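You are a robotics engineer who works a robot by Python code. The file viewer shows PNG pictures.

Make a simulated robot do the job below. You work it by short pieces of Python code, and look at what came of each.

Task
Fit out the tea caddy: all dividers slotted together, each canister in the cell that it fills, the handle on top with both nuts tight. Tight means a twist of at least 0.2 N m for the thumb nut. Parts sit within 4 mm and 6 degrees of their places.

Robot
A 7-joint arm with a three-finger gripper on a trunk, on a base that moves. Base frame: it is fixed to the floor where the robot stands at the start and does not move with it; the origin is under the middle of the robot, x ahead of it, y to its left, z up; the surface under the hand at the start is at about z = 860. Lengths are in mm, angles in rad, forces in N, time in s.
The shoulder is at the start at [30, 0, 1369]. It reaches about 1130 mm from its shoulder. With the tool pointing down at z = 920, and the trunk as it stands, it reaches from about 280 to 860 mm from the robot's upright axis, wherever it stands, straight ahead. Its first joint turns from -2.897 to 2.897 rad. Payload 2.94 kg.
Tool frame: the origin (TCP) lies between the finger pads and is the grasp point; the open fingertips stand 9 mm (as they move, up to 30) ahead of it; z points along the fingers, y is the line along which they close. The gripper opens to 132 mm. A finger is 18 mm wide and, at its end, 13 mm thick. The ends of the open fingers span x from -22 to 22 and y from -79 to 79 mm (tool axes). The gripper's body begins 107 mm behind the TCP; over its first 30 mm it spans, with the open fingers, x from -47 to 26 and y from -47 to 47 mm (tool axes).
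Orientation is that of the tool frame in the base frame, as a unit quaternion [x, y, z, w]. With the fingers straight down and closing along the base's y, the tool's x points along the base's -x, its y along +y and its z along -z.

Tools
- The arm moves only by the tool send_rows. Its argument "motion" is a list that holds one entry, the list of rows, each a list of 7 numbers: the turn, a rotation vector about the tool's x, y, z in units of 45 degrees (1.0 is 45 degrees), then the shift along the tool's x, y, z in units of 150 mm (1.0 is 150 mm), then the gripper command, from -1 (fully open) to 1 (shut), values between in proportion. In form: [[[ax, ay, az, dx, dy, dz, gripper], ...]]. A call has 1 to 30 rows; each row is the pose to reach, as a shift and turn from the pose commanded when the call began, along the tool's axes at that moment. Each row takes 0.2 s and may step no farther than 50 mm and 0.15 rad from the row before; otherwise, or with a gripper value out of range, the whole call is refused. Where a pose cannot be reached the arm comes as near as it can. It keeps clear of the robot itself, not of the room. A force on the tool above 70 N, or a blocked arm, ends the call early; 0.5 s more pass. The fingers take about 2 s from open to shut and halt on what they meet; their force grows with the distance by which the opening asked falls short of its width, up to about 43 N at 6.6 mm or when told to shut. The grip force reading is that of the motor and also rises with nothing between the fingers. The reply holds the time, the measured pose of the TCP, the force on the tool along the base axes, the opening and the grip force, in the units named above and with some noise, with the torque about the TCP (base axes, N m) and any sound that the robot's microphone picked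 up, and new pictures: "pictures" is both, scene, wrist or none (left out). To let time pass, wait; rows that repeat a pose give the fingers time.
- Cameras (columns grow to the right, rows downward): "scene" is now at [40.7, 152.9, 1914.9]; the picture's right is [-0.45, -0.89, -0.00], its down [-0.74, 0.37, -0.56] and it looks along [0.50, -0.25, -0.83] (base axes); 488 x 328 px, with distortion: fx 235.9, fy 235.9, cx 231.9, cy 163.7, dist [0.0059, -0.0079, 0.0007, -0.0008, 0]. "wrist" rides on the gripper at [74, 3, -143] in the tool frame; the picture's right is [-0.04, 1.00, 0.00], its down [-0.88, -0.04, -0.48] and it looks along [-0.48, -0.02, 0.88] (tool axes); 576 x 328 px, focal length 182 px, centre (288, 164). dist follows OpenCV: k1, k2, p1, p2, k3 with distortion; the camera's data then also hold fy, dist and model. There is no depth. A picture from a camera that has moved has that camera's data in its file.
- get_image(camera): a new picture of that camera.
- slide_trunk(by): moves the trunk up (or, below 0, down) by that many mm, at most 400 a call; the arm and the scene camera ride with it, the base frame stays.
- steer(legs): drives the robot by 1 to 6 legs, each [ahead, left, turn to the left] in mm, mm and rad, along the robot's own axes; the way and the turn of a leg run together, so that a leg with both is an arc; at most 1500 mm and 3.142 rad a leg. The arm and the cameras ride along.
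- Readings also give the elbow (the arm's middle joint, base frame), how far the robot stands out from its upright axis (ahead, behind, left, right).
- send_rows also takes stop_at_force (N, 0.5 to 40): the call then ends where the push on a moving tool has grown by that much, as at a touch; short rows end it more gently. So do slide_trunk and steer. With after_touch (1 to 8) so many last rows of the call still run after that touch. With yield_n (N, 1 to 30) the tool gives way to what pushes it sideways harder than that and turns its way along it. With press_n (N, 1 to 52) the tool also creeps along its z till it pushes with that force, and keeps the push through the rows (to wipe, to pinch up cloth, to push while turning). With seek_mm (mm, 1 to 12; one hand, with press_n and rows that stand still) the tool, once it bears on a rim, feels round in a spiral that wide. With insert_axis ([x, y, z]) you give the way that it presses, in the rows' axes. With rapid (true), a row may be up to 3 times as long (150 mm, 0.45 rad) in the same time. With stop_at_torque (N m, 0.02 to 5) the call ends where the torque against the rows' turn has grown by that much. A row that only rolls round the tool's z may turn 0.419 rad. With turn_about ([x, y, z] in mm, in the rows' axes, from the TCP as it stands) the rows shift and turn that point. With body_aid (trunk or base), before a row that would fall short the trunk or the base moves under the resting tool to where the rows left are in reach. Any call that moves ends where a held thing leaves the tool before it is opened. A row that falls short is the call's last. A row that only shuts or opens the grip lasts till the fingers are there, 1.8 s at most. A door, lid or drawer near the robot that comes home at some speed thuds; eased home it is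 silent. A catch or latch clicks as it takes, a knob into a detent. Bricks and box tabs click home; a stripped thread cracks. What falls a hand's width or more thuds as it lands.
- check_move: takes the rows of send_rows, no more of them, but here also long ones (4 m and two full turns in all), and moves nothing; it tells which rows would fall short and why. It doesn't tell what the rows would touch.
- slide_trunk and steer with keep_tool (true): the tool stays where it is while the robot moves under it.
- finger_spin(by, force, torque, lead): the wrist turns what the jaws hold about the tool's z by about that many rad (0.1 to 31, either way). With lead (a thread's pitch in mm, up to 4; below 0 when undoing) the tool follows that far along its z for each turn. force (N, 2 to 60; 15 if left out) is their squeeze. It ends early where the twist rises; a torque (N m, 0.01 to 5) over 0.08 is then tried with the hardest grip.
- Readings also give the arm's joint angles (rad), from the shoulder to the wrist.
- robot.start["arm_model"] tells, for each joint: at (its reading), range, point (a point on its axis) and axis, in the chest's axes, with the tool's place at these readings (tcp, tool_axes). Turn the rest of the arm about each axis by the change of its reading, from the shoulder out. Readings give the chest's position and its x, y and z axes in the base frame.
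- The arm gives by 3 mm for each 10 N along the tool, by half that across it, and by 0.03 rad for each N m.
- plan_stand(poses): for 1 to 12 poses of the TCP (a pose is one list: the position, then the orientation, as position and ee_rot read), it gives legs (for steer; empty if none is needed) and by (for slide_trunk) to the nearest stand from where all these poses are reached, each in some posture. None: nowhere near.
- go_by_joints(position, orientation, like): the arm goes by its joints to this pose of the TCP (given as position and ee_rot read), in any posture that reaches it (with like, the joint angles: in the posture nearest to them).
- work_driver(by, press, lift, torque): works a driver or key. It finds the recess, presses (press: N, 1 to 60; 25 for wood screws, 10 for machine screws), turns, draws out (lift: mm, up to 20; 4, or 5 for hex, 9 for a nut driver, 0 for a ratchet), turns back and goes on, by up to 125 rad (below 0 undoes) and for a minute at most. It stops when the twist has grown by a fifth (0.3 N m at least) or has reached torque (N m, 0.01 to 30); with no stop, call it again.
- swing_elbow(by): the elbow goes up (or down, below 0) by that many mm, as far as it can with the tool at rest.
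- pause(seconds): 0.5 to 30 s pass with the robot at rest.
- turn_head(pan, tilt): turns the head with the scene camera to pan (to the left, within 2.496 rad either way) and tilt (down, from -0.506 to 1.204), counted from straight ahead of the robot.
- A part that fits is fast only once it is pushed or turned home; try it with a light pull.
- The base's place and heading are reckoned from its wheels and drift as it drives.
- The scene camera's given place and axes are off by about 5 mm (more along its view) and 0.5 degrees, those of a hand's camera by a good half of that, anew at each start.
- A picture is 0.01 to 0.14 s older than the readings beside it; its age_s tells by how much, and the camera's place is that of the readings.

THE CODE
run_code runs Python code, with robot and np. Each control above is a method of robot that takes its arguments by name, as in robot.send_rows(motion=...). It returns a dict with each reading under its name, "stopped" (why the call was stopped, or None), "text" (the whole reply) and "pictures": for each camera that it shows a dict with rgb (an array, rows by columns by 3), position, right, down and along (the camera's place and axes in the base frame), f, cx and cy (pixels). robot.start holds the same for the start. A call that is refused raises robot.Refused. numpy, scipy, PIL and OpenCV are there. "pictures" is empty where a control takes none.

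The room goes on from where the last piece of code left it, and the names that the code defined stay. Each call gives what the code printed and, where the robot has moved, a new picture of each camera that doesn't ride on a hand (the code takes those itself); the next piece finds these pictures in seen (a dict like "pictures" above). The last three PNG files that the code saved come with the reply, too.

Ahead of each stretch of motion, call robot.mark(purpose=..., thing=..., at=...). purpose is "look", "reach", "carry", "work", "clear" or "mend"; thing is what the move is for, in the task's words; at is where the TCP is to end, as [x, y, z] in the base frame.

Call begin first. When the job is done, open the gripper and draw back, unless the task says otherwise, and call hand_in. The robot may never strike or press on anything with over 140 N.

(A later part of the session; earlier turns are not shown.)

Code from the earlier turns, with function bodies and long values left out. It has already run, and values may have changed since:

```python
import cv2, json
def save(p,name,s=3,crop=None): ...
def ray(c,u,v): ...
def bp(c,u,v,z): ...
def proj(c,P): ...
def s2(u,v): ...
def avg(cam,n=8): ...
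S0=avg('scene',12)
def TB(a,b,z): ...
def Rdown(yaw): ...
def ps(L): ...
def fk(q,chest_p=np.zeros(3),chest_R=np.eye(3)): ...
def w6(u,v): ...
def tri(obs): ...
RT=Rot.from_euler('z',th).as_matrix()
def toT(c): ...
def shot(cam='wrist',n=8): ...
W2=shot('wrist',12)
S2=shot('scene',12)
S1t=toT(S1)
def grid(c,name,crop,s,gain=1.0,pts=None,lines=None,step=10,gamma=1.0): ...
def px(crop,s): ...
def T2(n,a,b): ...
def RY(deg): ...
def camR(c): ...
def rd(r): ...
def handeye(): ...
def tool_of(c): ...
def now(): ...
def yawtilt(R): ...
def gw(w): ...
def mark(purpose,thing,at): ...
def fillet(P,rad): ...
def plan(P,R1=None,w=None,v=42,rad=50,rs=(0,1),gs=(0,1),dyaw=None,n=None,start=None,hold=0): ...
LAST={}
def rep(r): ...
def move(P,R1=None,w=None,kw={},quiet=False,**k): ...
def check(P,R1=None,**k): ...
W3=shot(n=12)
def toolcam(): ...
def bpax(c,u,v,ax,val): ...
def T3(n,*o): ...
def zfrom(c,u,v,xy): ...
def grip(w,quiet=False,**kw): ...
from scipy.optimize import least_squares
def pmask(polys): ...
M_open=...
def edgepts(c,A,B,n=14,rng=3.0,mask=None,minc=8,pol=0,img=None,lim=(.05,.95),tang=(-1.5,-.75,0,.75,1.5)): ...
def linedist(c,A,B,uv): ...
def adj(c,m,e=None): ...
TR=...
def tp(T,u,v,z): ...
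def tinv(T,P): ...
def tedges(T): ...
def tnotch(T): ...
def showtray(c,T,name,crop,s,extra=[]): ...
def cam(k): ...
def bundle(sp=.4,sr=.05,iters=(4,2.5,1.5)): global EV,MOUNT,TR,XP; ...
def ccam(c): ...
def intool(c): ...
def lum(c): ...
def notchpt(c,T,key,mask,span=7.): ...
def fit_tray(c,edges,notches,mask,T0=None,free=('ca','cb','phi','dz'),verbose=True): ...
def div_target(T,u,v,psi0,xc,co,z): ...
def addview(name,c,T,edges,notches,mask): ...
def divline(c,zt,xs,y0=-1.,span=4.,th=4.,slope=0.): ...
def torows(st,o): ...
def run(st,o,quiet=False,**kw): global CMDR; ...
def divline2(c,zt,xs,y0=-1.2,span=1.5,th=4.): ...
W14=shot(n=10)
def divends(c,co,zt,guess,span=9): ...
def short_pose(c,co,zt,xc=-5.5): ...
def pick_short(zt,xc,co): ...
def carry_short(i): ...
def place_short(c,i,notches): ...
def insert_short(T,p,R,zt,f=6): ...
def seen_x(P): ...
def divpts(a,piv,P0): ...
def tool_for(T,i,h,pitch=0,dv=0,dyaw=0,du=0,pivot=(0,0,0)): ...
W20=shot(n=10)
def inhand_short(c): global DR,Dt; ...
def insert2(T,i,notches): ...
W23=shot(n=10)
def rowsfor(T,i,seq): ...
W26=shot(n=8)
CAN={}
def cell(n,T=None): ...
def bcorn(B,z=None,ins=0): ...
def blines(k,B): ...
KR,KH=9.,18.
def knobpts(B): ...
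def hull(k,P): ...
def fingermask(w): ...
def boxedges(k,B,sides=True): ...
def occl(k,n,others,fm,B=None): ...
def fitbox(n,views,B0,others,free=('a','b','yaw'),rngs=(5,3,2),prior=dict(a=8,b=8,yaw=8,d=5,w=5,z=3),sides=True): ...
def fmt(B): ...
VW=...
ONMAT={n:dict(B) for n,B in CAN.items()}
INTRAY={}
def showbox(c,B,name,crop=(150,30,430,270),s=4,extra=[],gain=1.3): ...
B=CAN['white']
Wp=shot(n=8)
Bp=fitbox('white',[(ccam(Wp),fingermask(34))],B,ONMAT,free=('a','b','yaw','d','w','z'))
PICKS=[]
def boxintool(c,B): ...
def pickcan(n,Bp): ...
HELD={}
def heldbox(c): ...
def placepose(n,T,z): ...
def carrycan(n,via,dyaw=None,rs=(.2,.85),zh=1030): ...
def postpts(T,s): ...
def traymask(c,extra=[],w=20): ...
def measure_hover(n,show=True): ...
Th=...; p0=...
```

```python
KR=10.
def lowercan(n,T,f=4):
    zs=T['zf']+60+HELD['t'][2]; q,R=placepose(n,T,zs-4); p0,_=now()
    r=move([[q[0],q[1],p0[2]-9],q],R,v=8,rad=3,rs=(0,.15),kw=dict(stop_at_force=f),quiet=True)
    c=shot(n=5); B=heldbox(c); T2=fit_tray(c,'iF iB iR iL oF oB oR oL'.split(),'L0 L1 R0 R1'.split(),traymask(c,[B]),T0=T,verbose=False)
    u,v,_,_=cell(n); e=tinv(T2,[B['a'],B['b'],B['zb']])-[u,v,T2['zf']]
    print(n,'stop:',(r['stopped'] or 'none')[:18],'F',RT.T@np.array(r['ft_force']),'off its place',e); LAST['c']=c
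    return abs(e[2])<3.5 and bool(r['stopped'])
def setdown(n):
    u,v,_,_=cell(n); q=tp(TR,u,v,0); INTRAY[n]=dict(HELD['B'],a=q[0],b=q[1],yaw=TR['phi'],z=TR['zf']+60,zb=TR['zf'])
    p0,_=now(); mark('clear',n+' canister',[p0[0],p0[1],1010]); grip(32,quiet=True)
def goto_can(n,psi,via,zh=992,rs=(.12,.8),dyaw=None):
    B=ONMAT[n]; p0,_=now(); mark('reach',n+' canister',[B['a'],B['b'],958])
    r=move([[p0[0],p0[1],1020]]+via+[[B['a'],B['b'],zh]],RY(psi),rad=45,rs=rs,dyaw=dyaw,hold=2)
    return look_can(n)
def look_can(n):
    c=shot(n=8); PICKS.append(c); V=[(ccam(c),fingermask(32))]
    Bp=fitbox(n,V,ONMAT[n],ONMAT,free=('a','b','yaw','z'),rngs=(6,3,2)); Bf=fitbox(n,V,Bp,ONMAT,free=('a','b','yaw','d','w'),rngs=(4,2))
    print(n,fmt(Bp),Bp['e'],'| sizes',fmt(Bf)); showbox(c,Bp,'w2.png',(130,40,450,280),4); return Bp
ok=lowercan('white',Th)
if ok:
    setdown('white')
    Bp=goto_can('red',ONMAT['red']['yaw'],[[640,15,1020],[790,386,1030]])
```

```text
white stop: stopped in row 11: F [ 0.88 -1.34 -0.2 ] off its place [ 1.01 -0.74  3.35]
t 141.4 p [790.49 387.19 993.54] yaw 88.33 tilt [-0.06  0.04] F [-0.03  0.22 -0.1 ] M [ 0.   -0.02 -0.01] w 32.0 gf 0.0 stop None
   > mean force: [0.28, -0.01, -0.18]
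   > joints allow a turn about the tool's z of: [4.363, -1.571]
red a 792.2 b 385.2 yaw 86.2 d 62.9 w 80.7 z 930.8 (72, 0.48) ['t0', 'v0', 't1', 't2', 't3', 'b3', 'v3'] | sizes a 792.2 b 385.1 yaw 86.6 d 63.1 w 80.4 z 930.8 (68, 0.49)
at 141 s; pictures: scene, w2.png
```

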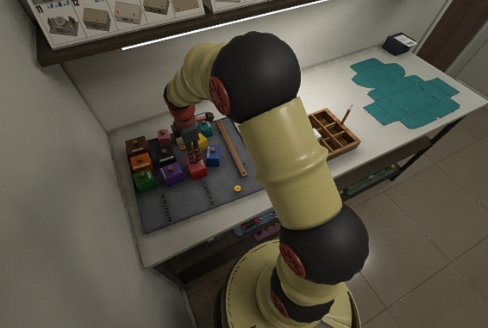

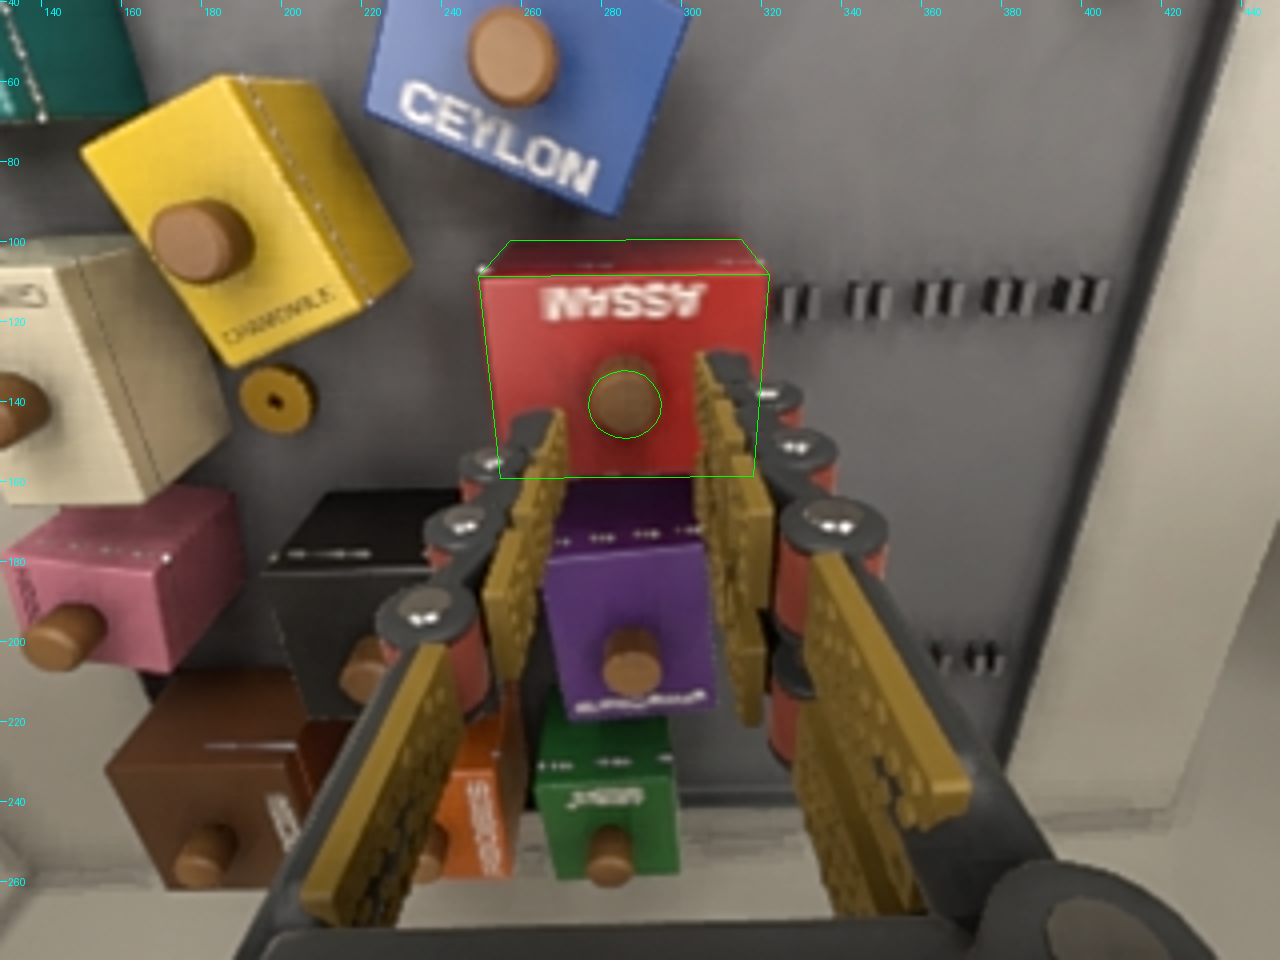

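```python
if pickcan('red',Bp):
    p0,_=now()
    carrycan('red',[[p0[0],p0[1],1058],[625,25,1058]])
    Wh,Th=measure_hover('red')
    Bw=fitbox('white',[(ccam(Wh),traymask(Wh,[heldbox(Wh)])*0+fingermask(20))],INTRAY['white'],{},free=('a','b','yaw','z')); print(tinv(Th,[Bw['a'],Bw['b'],Bw['z']-Th['zf']]),cell('white'),fmt(Bw))
```

```text
t 144.5 p [791.99 385.4  957.19] yaw 88.33 tilt [-0.18  0.23] F [-0.06 -0.64 -0.1 ] M [ 0.01 -0.01  0.01] w 18.6 gf 43.0 stop None
   > mean force: [0.15, -0.11, -0.06]
   > joints allow a turn about the tool's z of: [4.363, -1.571]
t 149.3 p [ 644.34 -105.05 1027.52] yaw 2.76 tilt [-0.22 -0.19] F [-0.7  -0.22 -1.6 ] M [-0.01 -0.04  0.03] w 18.6 gf 42.8 stop None
   > mean force: [-0.12, -0.18, -1.56]
   > joints allow a turn about the tool's z of: [3.84, -2.094]
in hand [ 0.67  0.12 27.19] yaw -0.5 (was -2.1) (65, 0.22) ['t0', 'v0', 't1', 't2', 't3', 'b3', 'v3']
tray {'ca': 713.02, 'cb': -138.34, 'phi': 0.9, 'zr': 914.12} {'iF': (24, 0.5), 'iB': (6, 0.1), 'iR': (24, 0.1), 'iL': (14, -0.0), 'oF': (22, -0.7), 'oB': (7, -0.3), 'oR': (20, 0.0), 'oL': (11, -0.0), 'L0': (1, 0.6), 'R0': (1, 0.0), 'R1': (1, -0.9), 'p': (4, -0.0)}
to correct [-1.87 -2.06] -1.33
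[-1.62 32.8  59.11] (np.float64(-5.7800944430075045), np.float64(32.4447559257897), np.float64(55.025351560188), np.float64(84.73278165366388)) a 710.9 b -105.6 yaw 1.7 d 51.9 w 80.7 z 934.1 (7, 0.46)
at 149 s; pictures: scene, w.png
```

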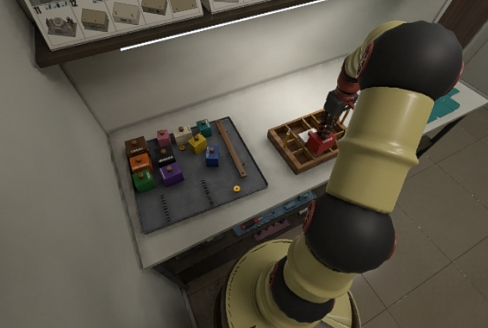

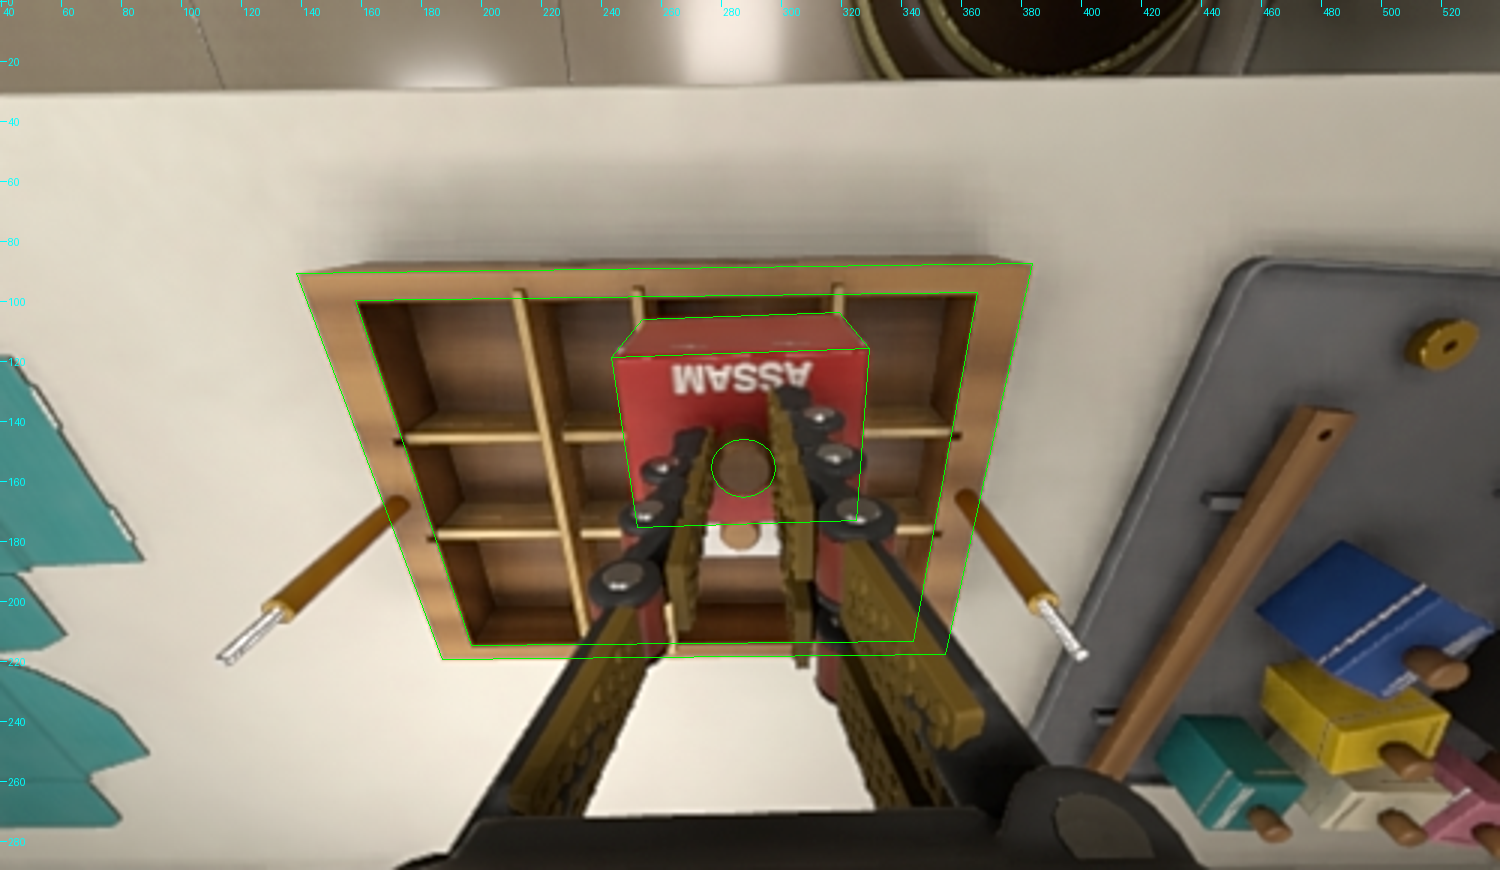

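```python
ok=lowercan('red',Th)
if ok:
    setdown('red')
    Bp=goto_can('blue',ONMAT['blue']['yaw']+90,[[640,25,1020],[800,290,1025]])
```

```text
red stop: stopped in row 11: F [0.8  0.05 0.1 ] off its place [-0.84 -0.46  2.51]
t 159.0 p [805.85 301.76 993.37] yaw -32.29 tilt [0.17 0.18] F [ 0.86  0.33 -0.8 ] M [-0.06 -0.02  0.01] w 32.1 gf 0.1 stop None
   > mean force: [0.21, 0.01, -0.35]
   > joints allow a turn about the tool's z of: [2.443, -3.491]
blue a 812.0 b 301.3 yaw -116.8 d 51.0 w 68.8 z 927.4 (75, 0.44) ['t0', 'b0', 'v0', 't1', 'v1', 't2', 't3'] | sizes a 811.9 b 301.6 yaw -116.3 d 51.5 w 68.2 z 927.4 (75, 0.44)
at 159 s; pictures: scene, w2.png
```

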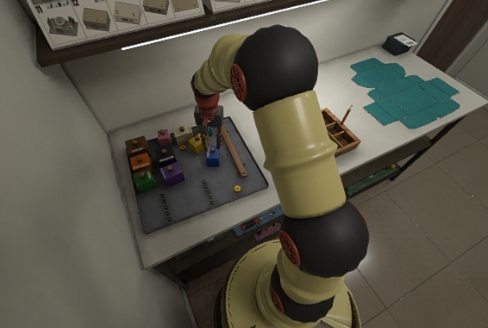

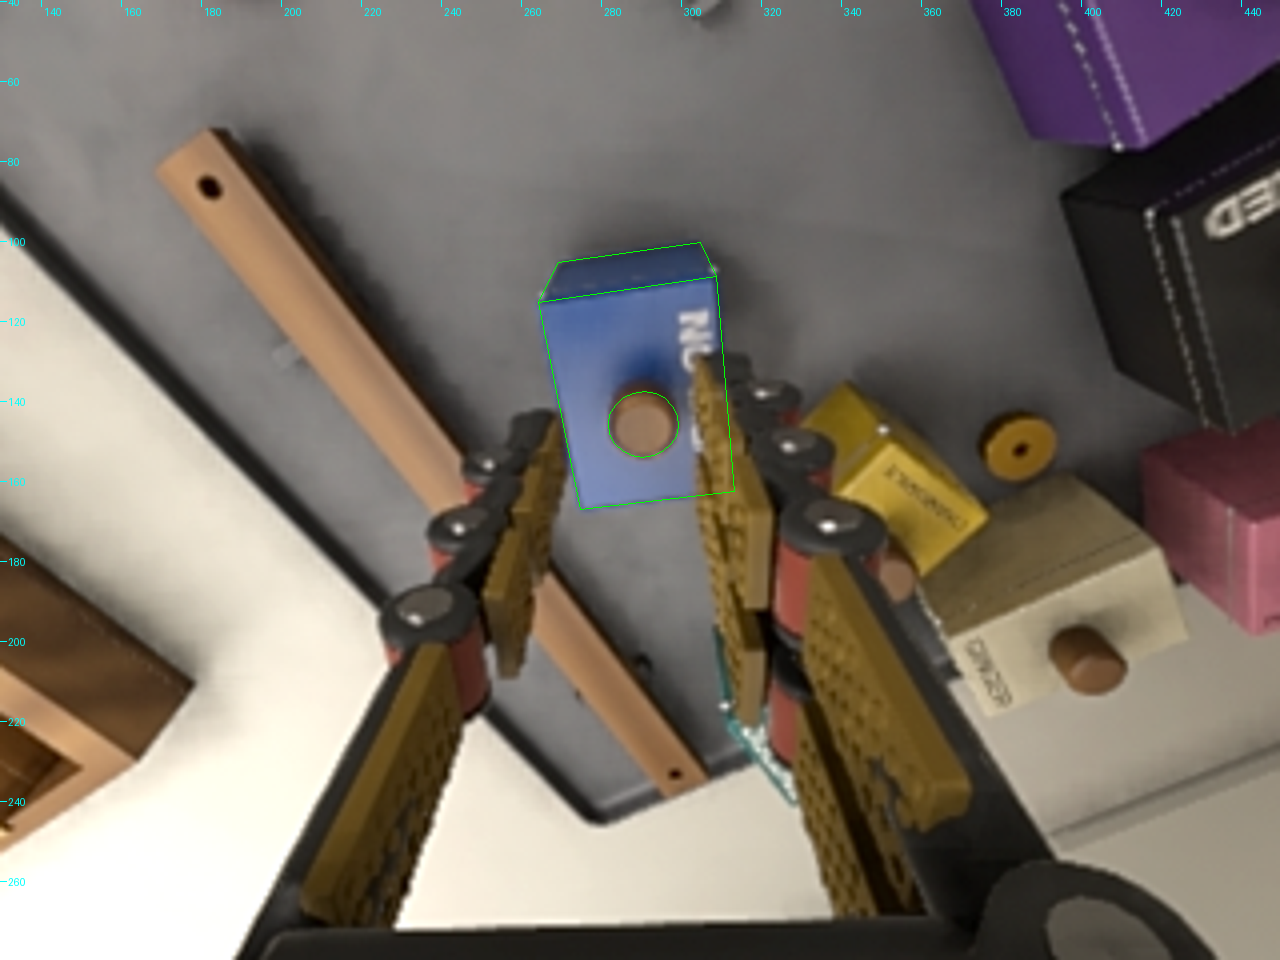

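```python
def look_can(n,c=None):
    if c is None: c=shot(n=8); PICKS.append(c)
    V=[(ccam(c),fingermask(32))]; B0=dict(ONMAT[n],z=930.,zb=870.)
    Bp=fitbox(n,V,B0,ONMAT,free=('a','b','yaw'),rngs=(6,3)); Bp=fitbox(n,V,Bp,ONMAT,free=('a','b','yaw','d','w'),rngs=(4,2))
    print(n,fmt(Bp),Bp['e'],'cell',np.array(cell(n)[2:])); showbox(c,Bp,'w2.png',(130,40,450,280),4); return Bp
Bp=look_can('blue',PICKS[-1])
if pickcan('blue',Bp):
    p0,_=now()
    carrycan('blue',[[p0[0],p0[1],1058],[805,0,1058]])
    Wh,Th=measure_hover('blue')
```

```text
blue a 811.1 b 302.1 yaw -116.3 d 50.8 w 67.3 z 930.0 (75, 0.42) ['t0', 'b0', 'v0', 't1', 'v1', 't2', 't3'] cell [55.03 72.76]
t 162.2 p [812.31 301.66 956.47] yaw -32.31 tilt [-0.23 -0.14] F [0.67 0.44 0.2 ] M [ 0.01 -0.   -0.01] w 18.7 gf 42.6 stop None
   > mean force: [0.28, 0.07, 0.06]
   > joints allow a turn about the tool's z of: [2.443, -3.491]
t 168.2 p [ 706.53 -240.24 1028.17] yaw 84.75 tilt [0.11 0.02] F [-0.17 -0.47 -1.3 ] M [-0.01  0.    0.01] w 18.7 gf 43.1 stop None
   > mean force: [0.13, -0.09, -1.04]
   > joints allow a turn about the tool's z of: [5.236, -0.524]
in hand [ 3.37  0.97 20.33] yaw -81.8 (was -84.0) (68, 0.48) ['t0', 'b0', 'v0', 't1', 'v1', 't2', 't3']
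tray {'ca': 713.33, 'cb': -139.87, 'phi': 0.84, 'zr': 916.38} {'iF': (11, 0.4), 'iB': (11, -0.5), 'iR': (19, -3.0), 'iL': (12, -0.3), 'oF': (13, 0.3), 'oB': (12, -0.3), 'oR': (24, 1.5), 'oL': (12, -0.4), 'L1': (1, 0.1), 'R0': (1, 0.4), 'p': (4, 0.0)}
to correct [3.92 0.45] -2.13
at 168 s; pictures: scene, w2.png, w.png
```

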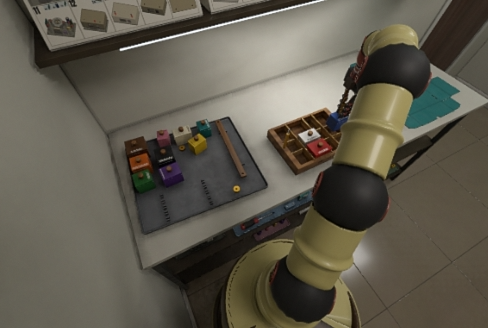

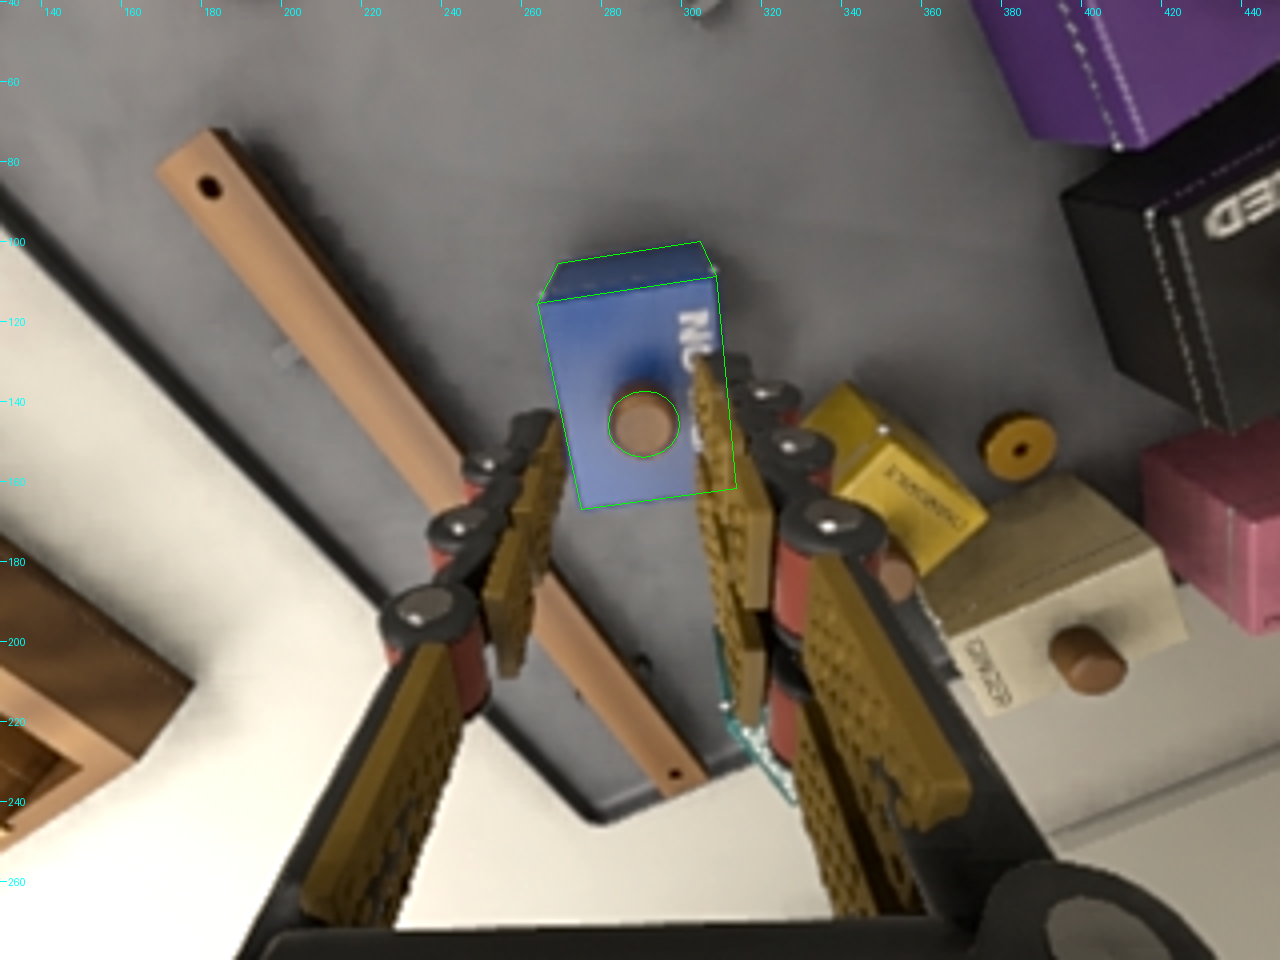

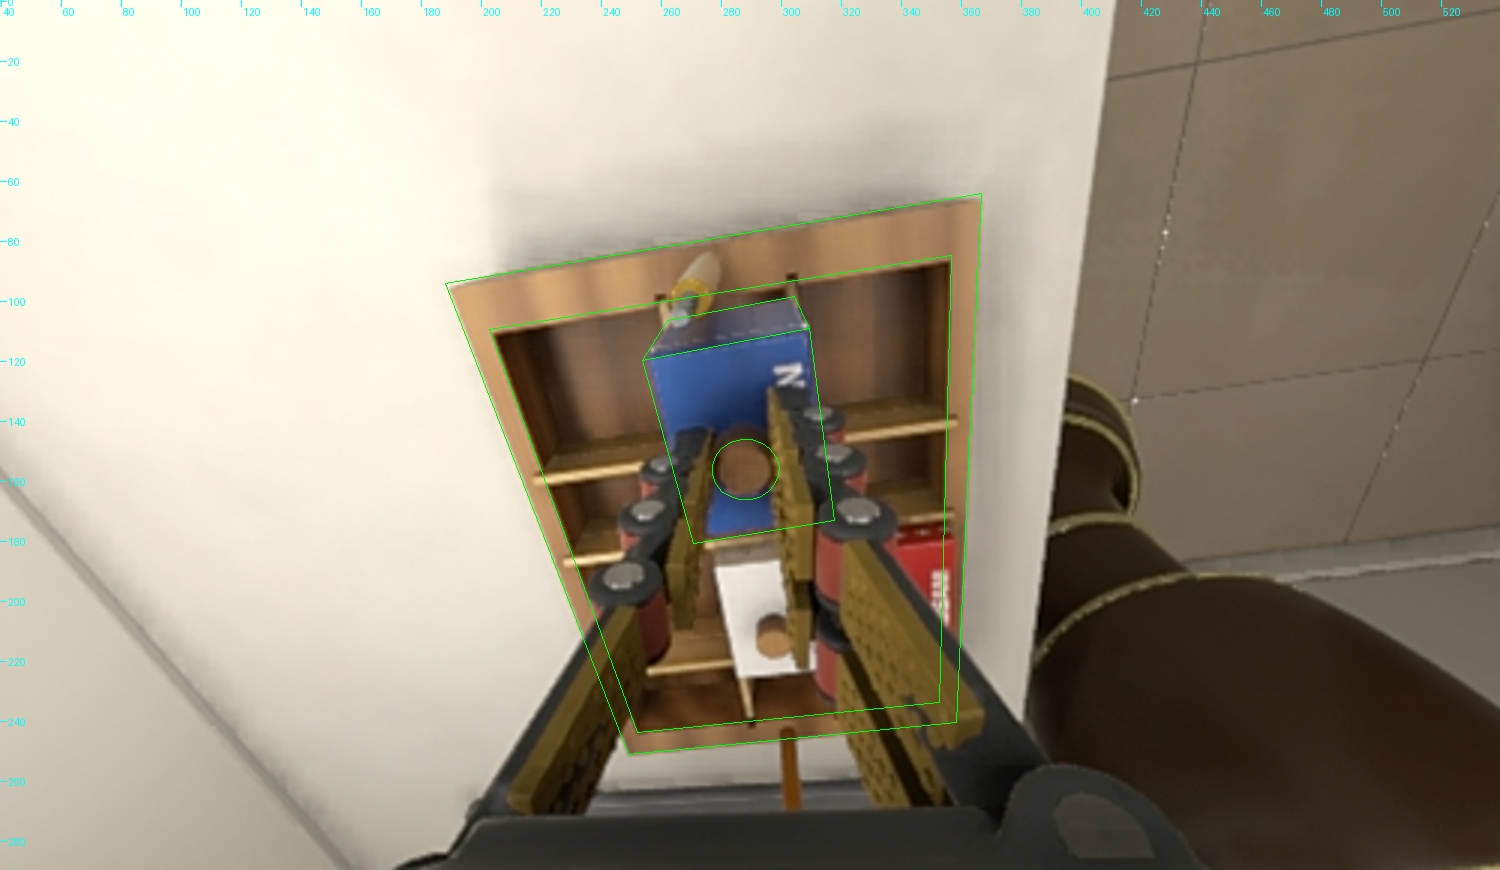

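```python
def trayedges(c,T=None):
    T=T or TR; q=tinv(T,ccam(c)['position']); E=['iF','iB','iR','iL']; h=q[2]-T['zr']
    for s_,out in (('F',-q[0]-T['ou']),('B',q[0]-T['ou']),('R',-q[1]-T['ov']),('L',q[1]-T['ov'])):
        strip=out*47/(h+47)*182/h
        if strip<0 or strip>4: E.append('o'+s_)
        else: E.append('t'+s_)
    return E
def fit_held(n,c):
    B=fitbox(n,[(ccam(c),fingermask(20))],heldbox(c),{},free=('a','b','yaw'),rngs=(2.5,2,1.5),prior=dict(a=1.5,b=.7,yaw=3,z=2))
    t,y=boxintool(c,B); return B,t,(y+180)%360-180
def measure_hover(n,c=None,show=True):
    c=c or shot(n=8); B,t,y=fit_held(n,c)
    print('in hand',t,'yaw %.1f (was %.1f)'%(y,(HELD['yaw']+180)%360-180),B['q'],B['e']); HELD.update(t=t,yaw=y)
    T=fit_tray(c,trayedges(c),'L0 L1 R0 R1'.split(),traymask(c,[B]))
    if show:
        k=ccam(c); cp=proj(k,[[TR['ca'],TR['cb'],915]])[0]; x0=int(np.clip(cp[0]*.5+144-170,0,236))
        showbox(c,B,'w.png',(x0,20,x0+340,280),4,extra=[proj(k,np.linspace(A,C,2)) for e,(A,C) in tedges(T).items() if e[0] in 'io' and (np.array([A,C])-k['position']).dot(k['along']).min()>20],gain=1.1)
    q,R=placepose(n,T,1030); print('to correct',(q-now()[0])[:2],'%.2f'%((yawtilt(R)[0]-yawtilt(now()[1])[0]+180)%360-180)); return c,T
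HELD.update(t=np.array([0,-.3,28.]),yaw=-84.)
Wh,Th=measure_hover('blue',Wh)
showbox(Wh,heldbox(Wh),'w2.png',(240,85,330,190),10,gain=1.2)
```

```text
in hand [ 2.    0.39 28.  ] yaw -83.3 (was -84.0) (58, 0.43) ['t0', 'b0', 'v0', 't1', 'v1', 't3']
tray {'ca': 713.4, 'cb': -138.2, 'phi': 0.74, 'zr': 915.66} {'iF': (11, 0.1), 'iB': (11, 0.0), 'iR': (18, -0.1), 'iL': (12, 0.2), 'oF': (13, -0.0), 'oB': (12, 0.2), 'tR': (23, 0.1), 'oL': (12, 0.1), 'L1': (1, -0.4), 'R0': (1, -0.3), 'p': (4, -0.0)}
to correct [3.02 0.86] -0.72
at 168 s; pictures: w.png, w2.png
```

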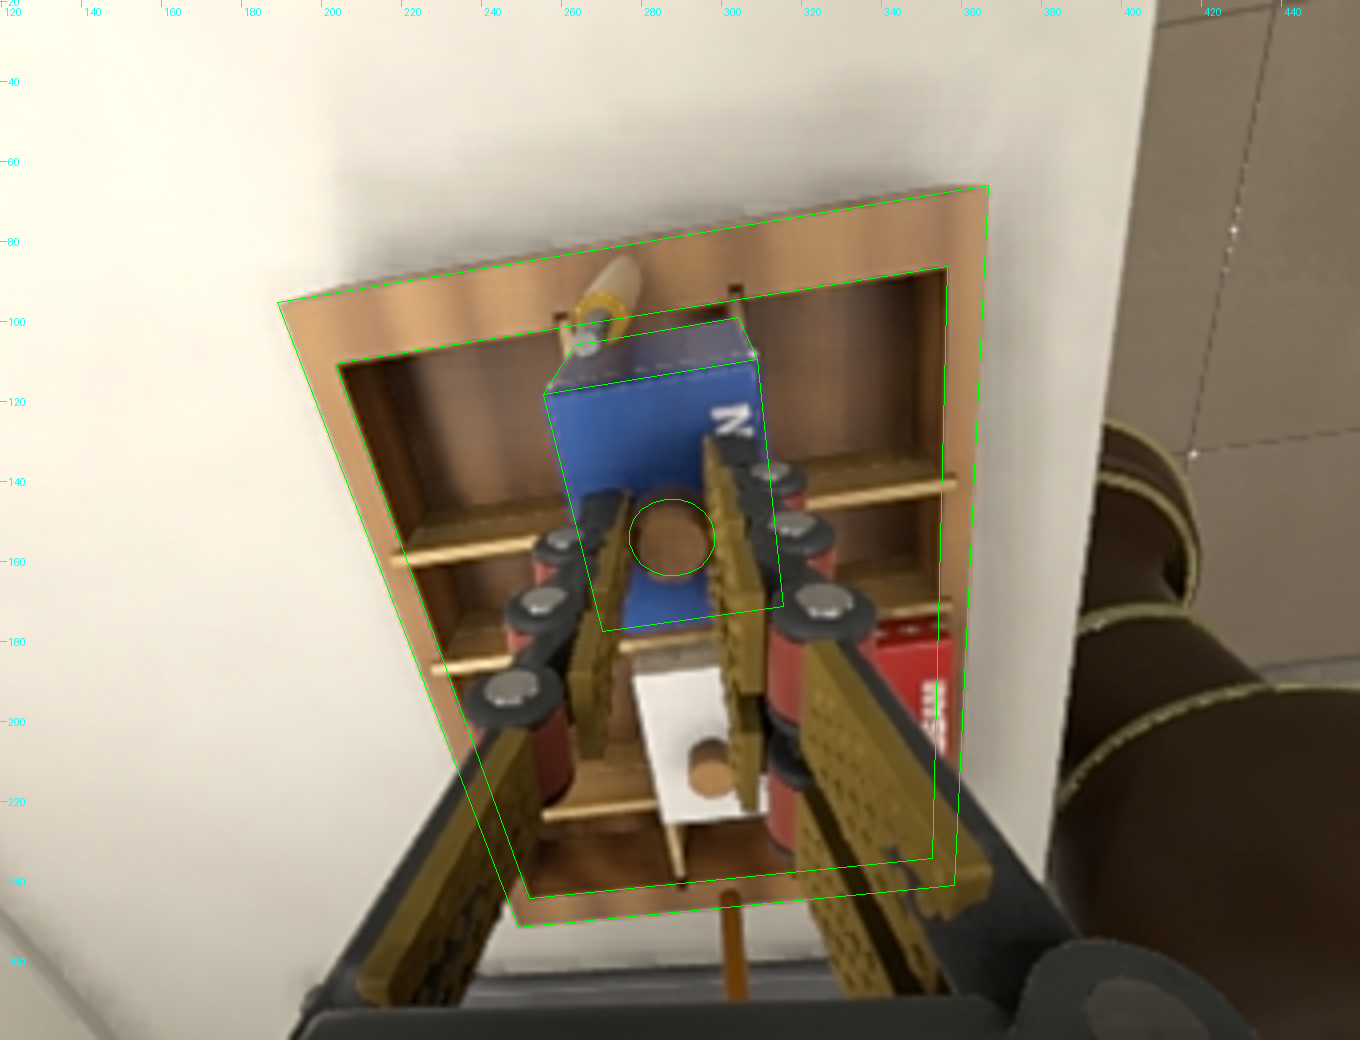

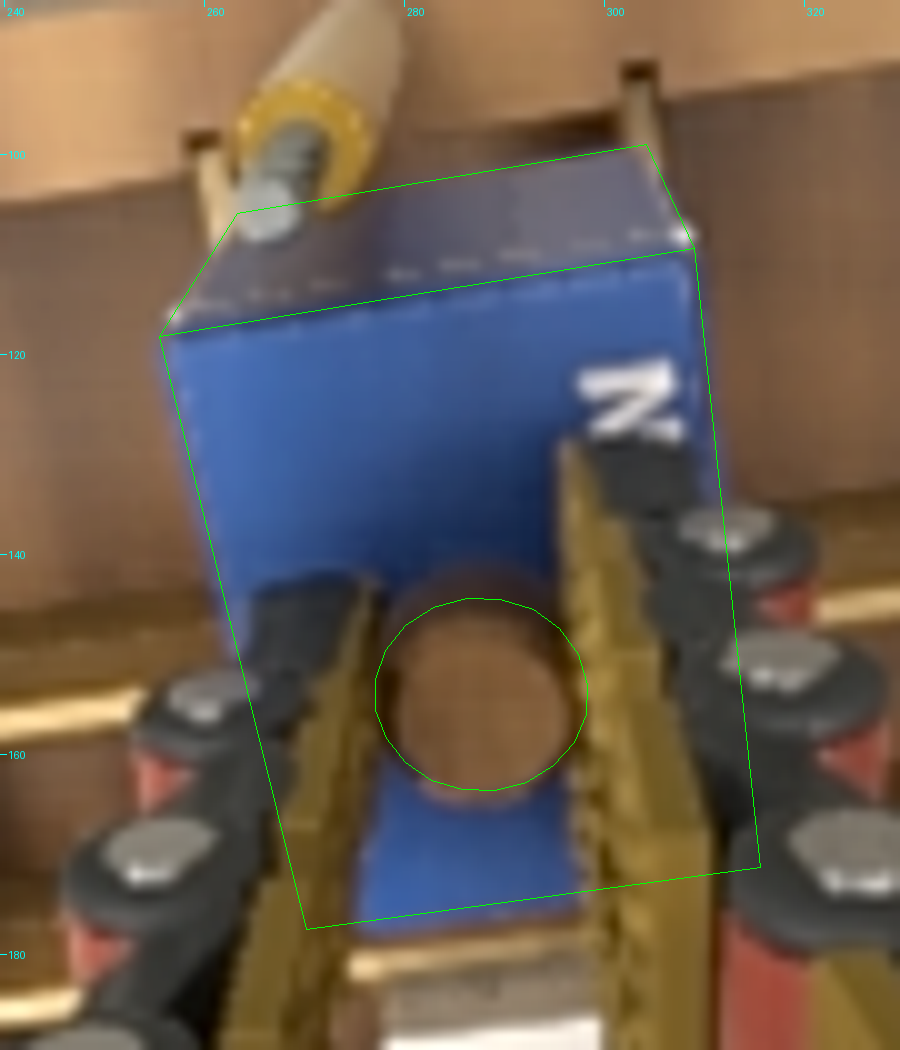

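```python
HELD['t'][0]=1.1; HELD['B'].update(d=51.,w=68.8)
ok=lowercan('blue',Th)
if ok:
    setdown('blue')
    Bp=goto_can('purple',ONMAT['purple']['yaw']+90,[[800,-10,1025],[797,470,1025]])
```

```text
blue stop: stopped in row 11: F [-0.29 -1.38  2.2 ] off its place [0.   0.25 1.27]
t 177.9 p [798.89 481.47 992.27] yaw 2.30 tilt [0.57 0.12] F [-0.45 -0.77  0.9 ] M [-0.01 -0.03  0.02] w 31.7 gf 0.0 stop None
   > mean force: [-0.01, 0.01, 0.11]
   > joints allow a turn about the tool's z of: [2.618, -3.142]
purple a 797.1 b 482.8 yaw -87.8 d 73.6 w 57.5 z 930.0 (74, 0.18) ['t0', 'b0', 'v0', 't1', 'v1', 't2', 't3'] cell [78.43 60.64]
at 178 s; pictures: scene, w2.png
```

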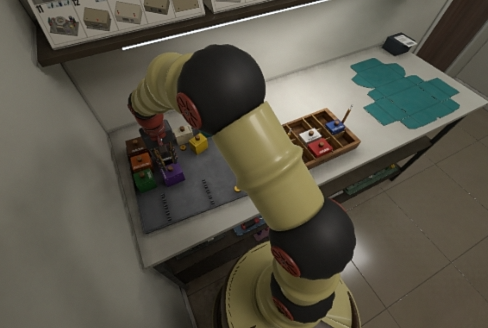

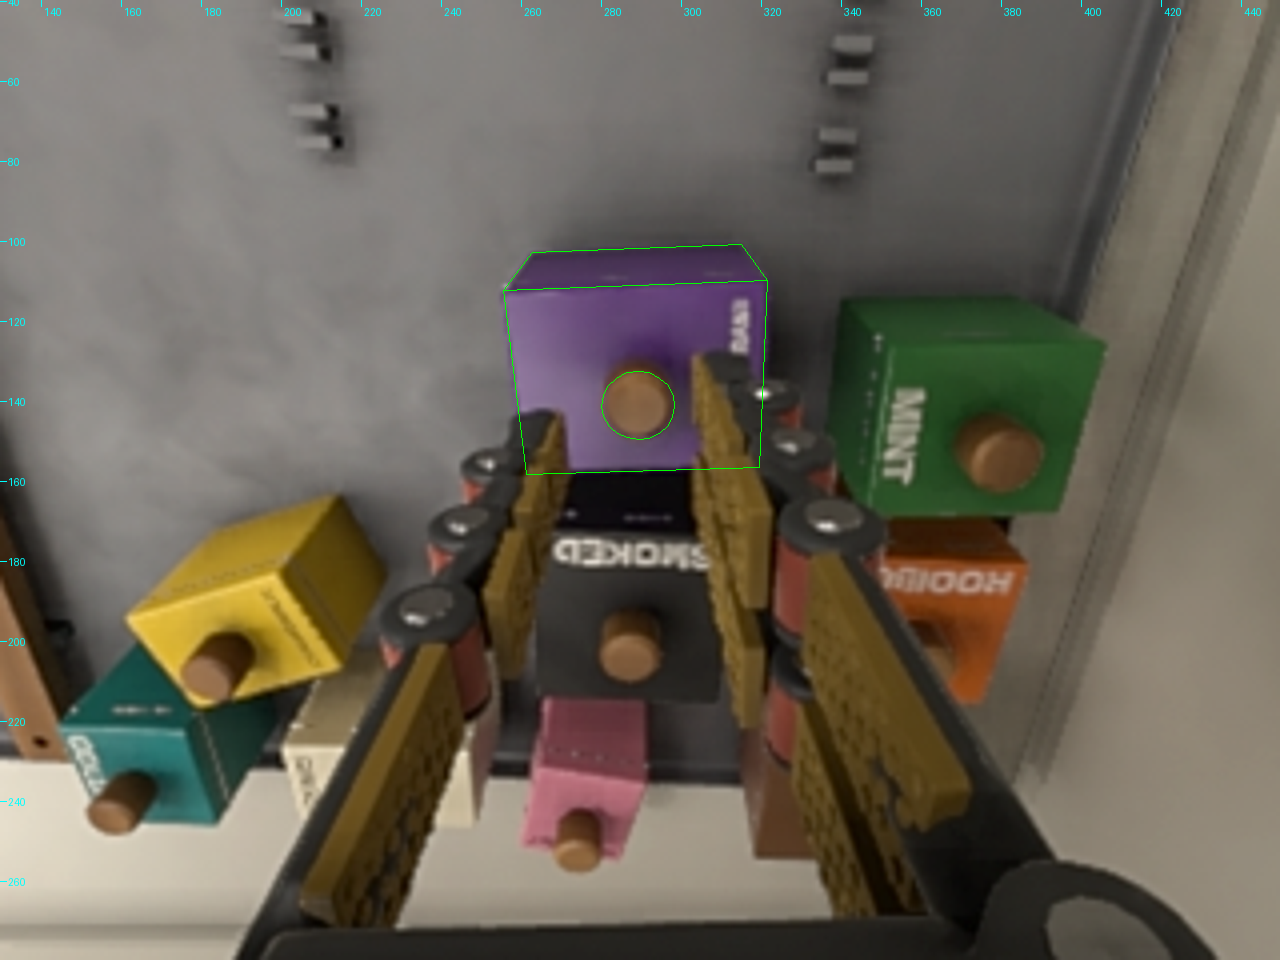

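```python
def nominal(n):
    u,v,d,w=cell(n); HELD['B'].update(d=d-4,w=w-4)
if pickcan('purple',Bp):
    nominal('purple'); p0,_=now()
    carrycan('purple',[[p0[0],p0[1],1058],[800,40,1058]])
    Wh,Th=measure_hover('purple')
```

```text
t 181.0 p [796.73 483.63 958.41] yaw 2.26 tilt [-0.04 -0.17] F [-0.58  0.34 -0.1 ] M [ 0.02  0.   -0.01] w 19.1 gf 40.6 stop None
   > mean force: [-0.28, -0.08, 0.11]
   > joints allow a turn about the tool's z of: [2.618, -3.142]
t 186.2 p [ 778.64  -29.21 1029.57] yaw 90.99 tilt [ 0.19 -0.36] F [-0.33  0.5  -1.  ] M [-0.03  0.04 -0.01] w 19.1 gf 43.6 stop None
   > mean force: [-0.02, -0.15, -1.54]
   > joints allow a turn about the tool's z of: [5.061, -0.698]
in hand [ 0.22  0.13 28.  ] yaw -90.1 (was -90.1) (71, 0.44) ['t0', 'b0', 'v0', 't1', 'v1', 't2', 't3']
tray {'ca': 715.88, 'cb': -138.88, 'phi': 0.91, 'zr': 914.78} {'iF': (5, 0.1), 'iB': (10, -0.0), 'iL': (12, -0.1), 'oF': (5, 0.2), 'oB': (9, 0.1), 'oL': (10, -0.0), 'L0': (1, -0.4), 'p': (4, 0.0)}
to correct [0.58 0.69] 0.04
at 186 s; pictures: scene, w.png
```

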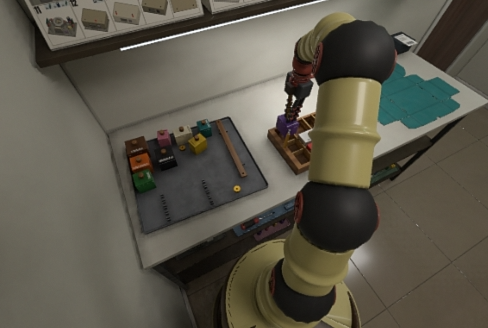

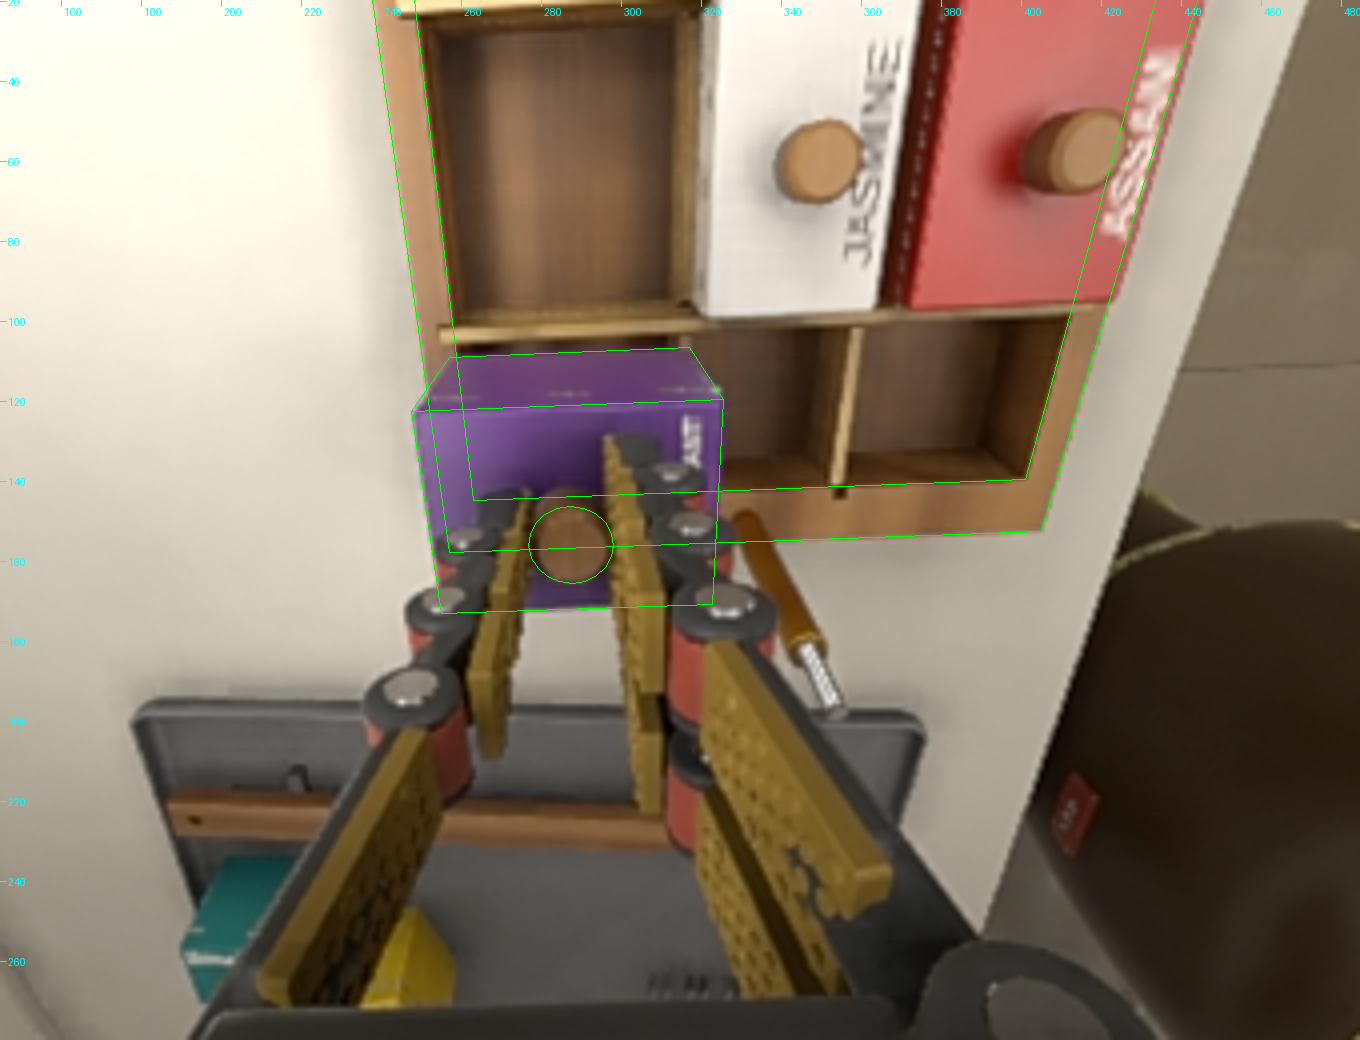

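```python
ok=lowercan('purple',Th)
if ok:
    setdown('purple')
    Bp=goto_can('green',ONMAT['green']['yaw'],[[800,40,1025],[812,570,1025]])
```

```text
purple stop: stopped in row 11: F [ 0.77 -0.81  0.1 ] off its place [-0.16  0.3   1.75]
t 195.3 p [811.05 584.49 992.5 ] yaw 92.90 tilt [0.12 0.15] F [-0.22  0.33  0.3 ] M [0.01 0.01 0.02] w 32.1 gf 0.0 stop None
   > mean force: [-0.23, 0.01, -0.04]
   > joints allow a turn about the tool's z of: [4.189, -1.745]
green a 815.2 b 588.5 yaw 90.2 d 61.7 w 56.7 z 930.0 (75, 0.32) ['t0', 'v0', 't1', 't2', 't3', 'b3', 'v3'] cell [66.87 60.64]
at 195 s; pictures: scene, w2.png
```

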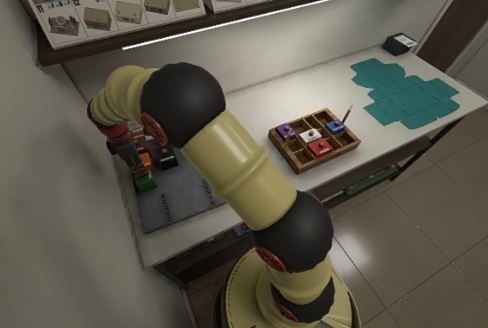

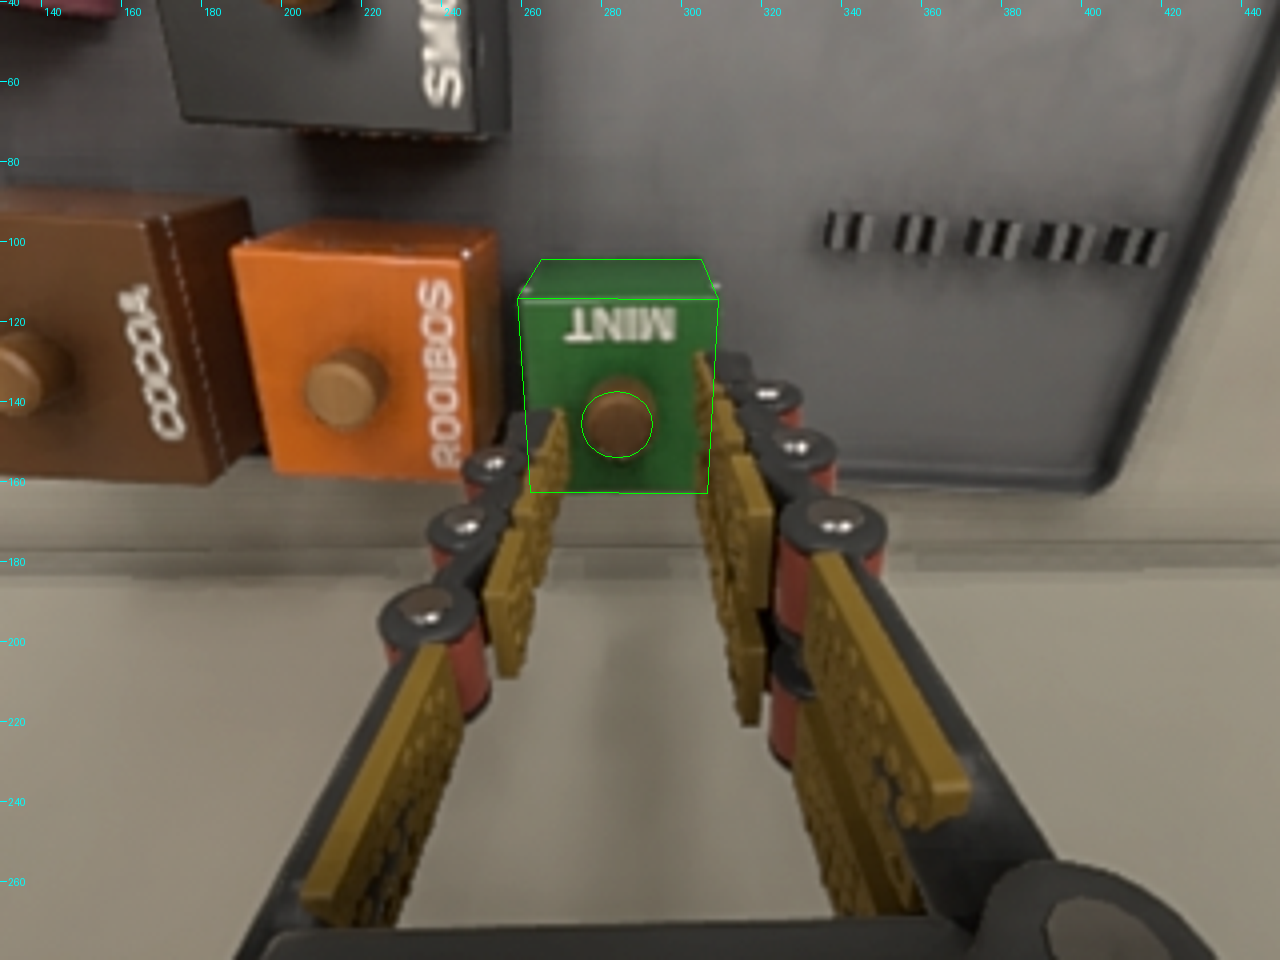

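```python
if pickcan('green',Bp):
    nominal('green'); p0,_=now()
    carrycan('green',[[p0[0]-5,p0[1]-2,1045],[628,60,1058]])
    Wh,Th=measure_hover('green')
```

```text
t 198.7 p [814.53 589.29 957.38] yaw 92.89 tilt [-0.05  0.24] F [ 0.03  0.14 -0.4 ] M [-0.    0.02  0.  ] w 19.1 gf 36.4 stop None
   > mean force: [-0.28, 0.11, -0.18]
   > joints allow a turn about the tool's z of: [4.189, -1.745]
t 204.1 p [ 642.61  -30.89 1027.59] yaw 3.71 tilt [-0.23  0.07] F [ 0.72 -0.37 -0.8 ] M [-0.01 -0.01 -0.03] w 19.1 gf 42.9 stop None
   > mean force: [0.09, -0.01, -1.36]
   > joints allow a turn about the tool's z of: [3.665, -2.094]
in hand [ 0.25 -0.29 28.  ] yaw -2.7 (was -2.7) (64, 0.26) ['t0', 'v0', 't1', 't2', 't3', 'b3', 'v3']
tray {'ca': 713.0, 'cb': -139.37, 'phi': 0.88, 'zr': 913.81} {'iF': (15, 0.3), 'iB': (9, -0.2), 'iR': (14, 0.1), 'tF': (24, -0.1), 'oB': (8, -0.3), 'oR': (16, 0.1), 'oL': (6, -0.2), 'p': (4, -0.1)}
to correct [-1.76 -0.15] -0.17
at 204 s; pictures: scene, w.png
```

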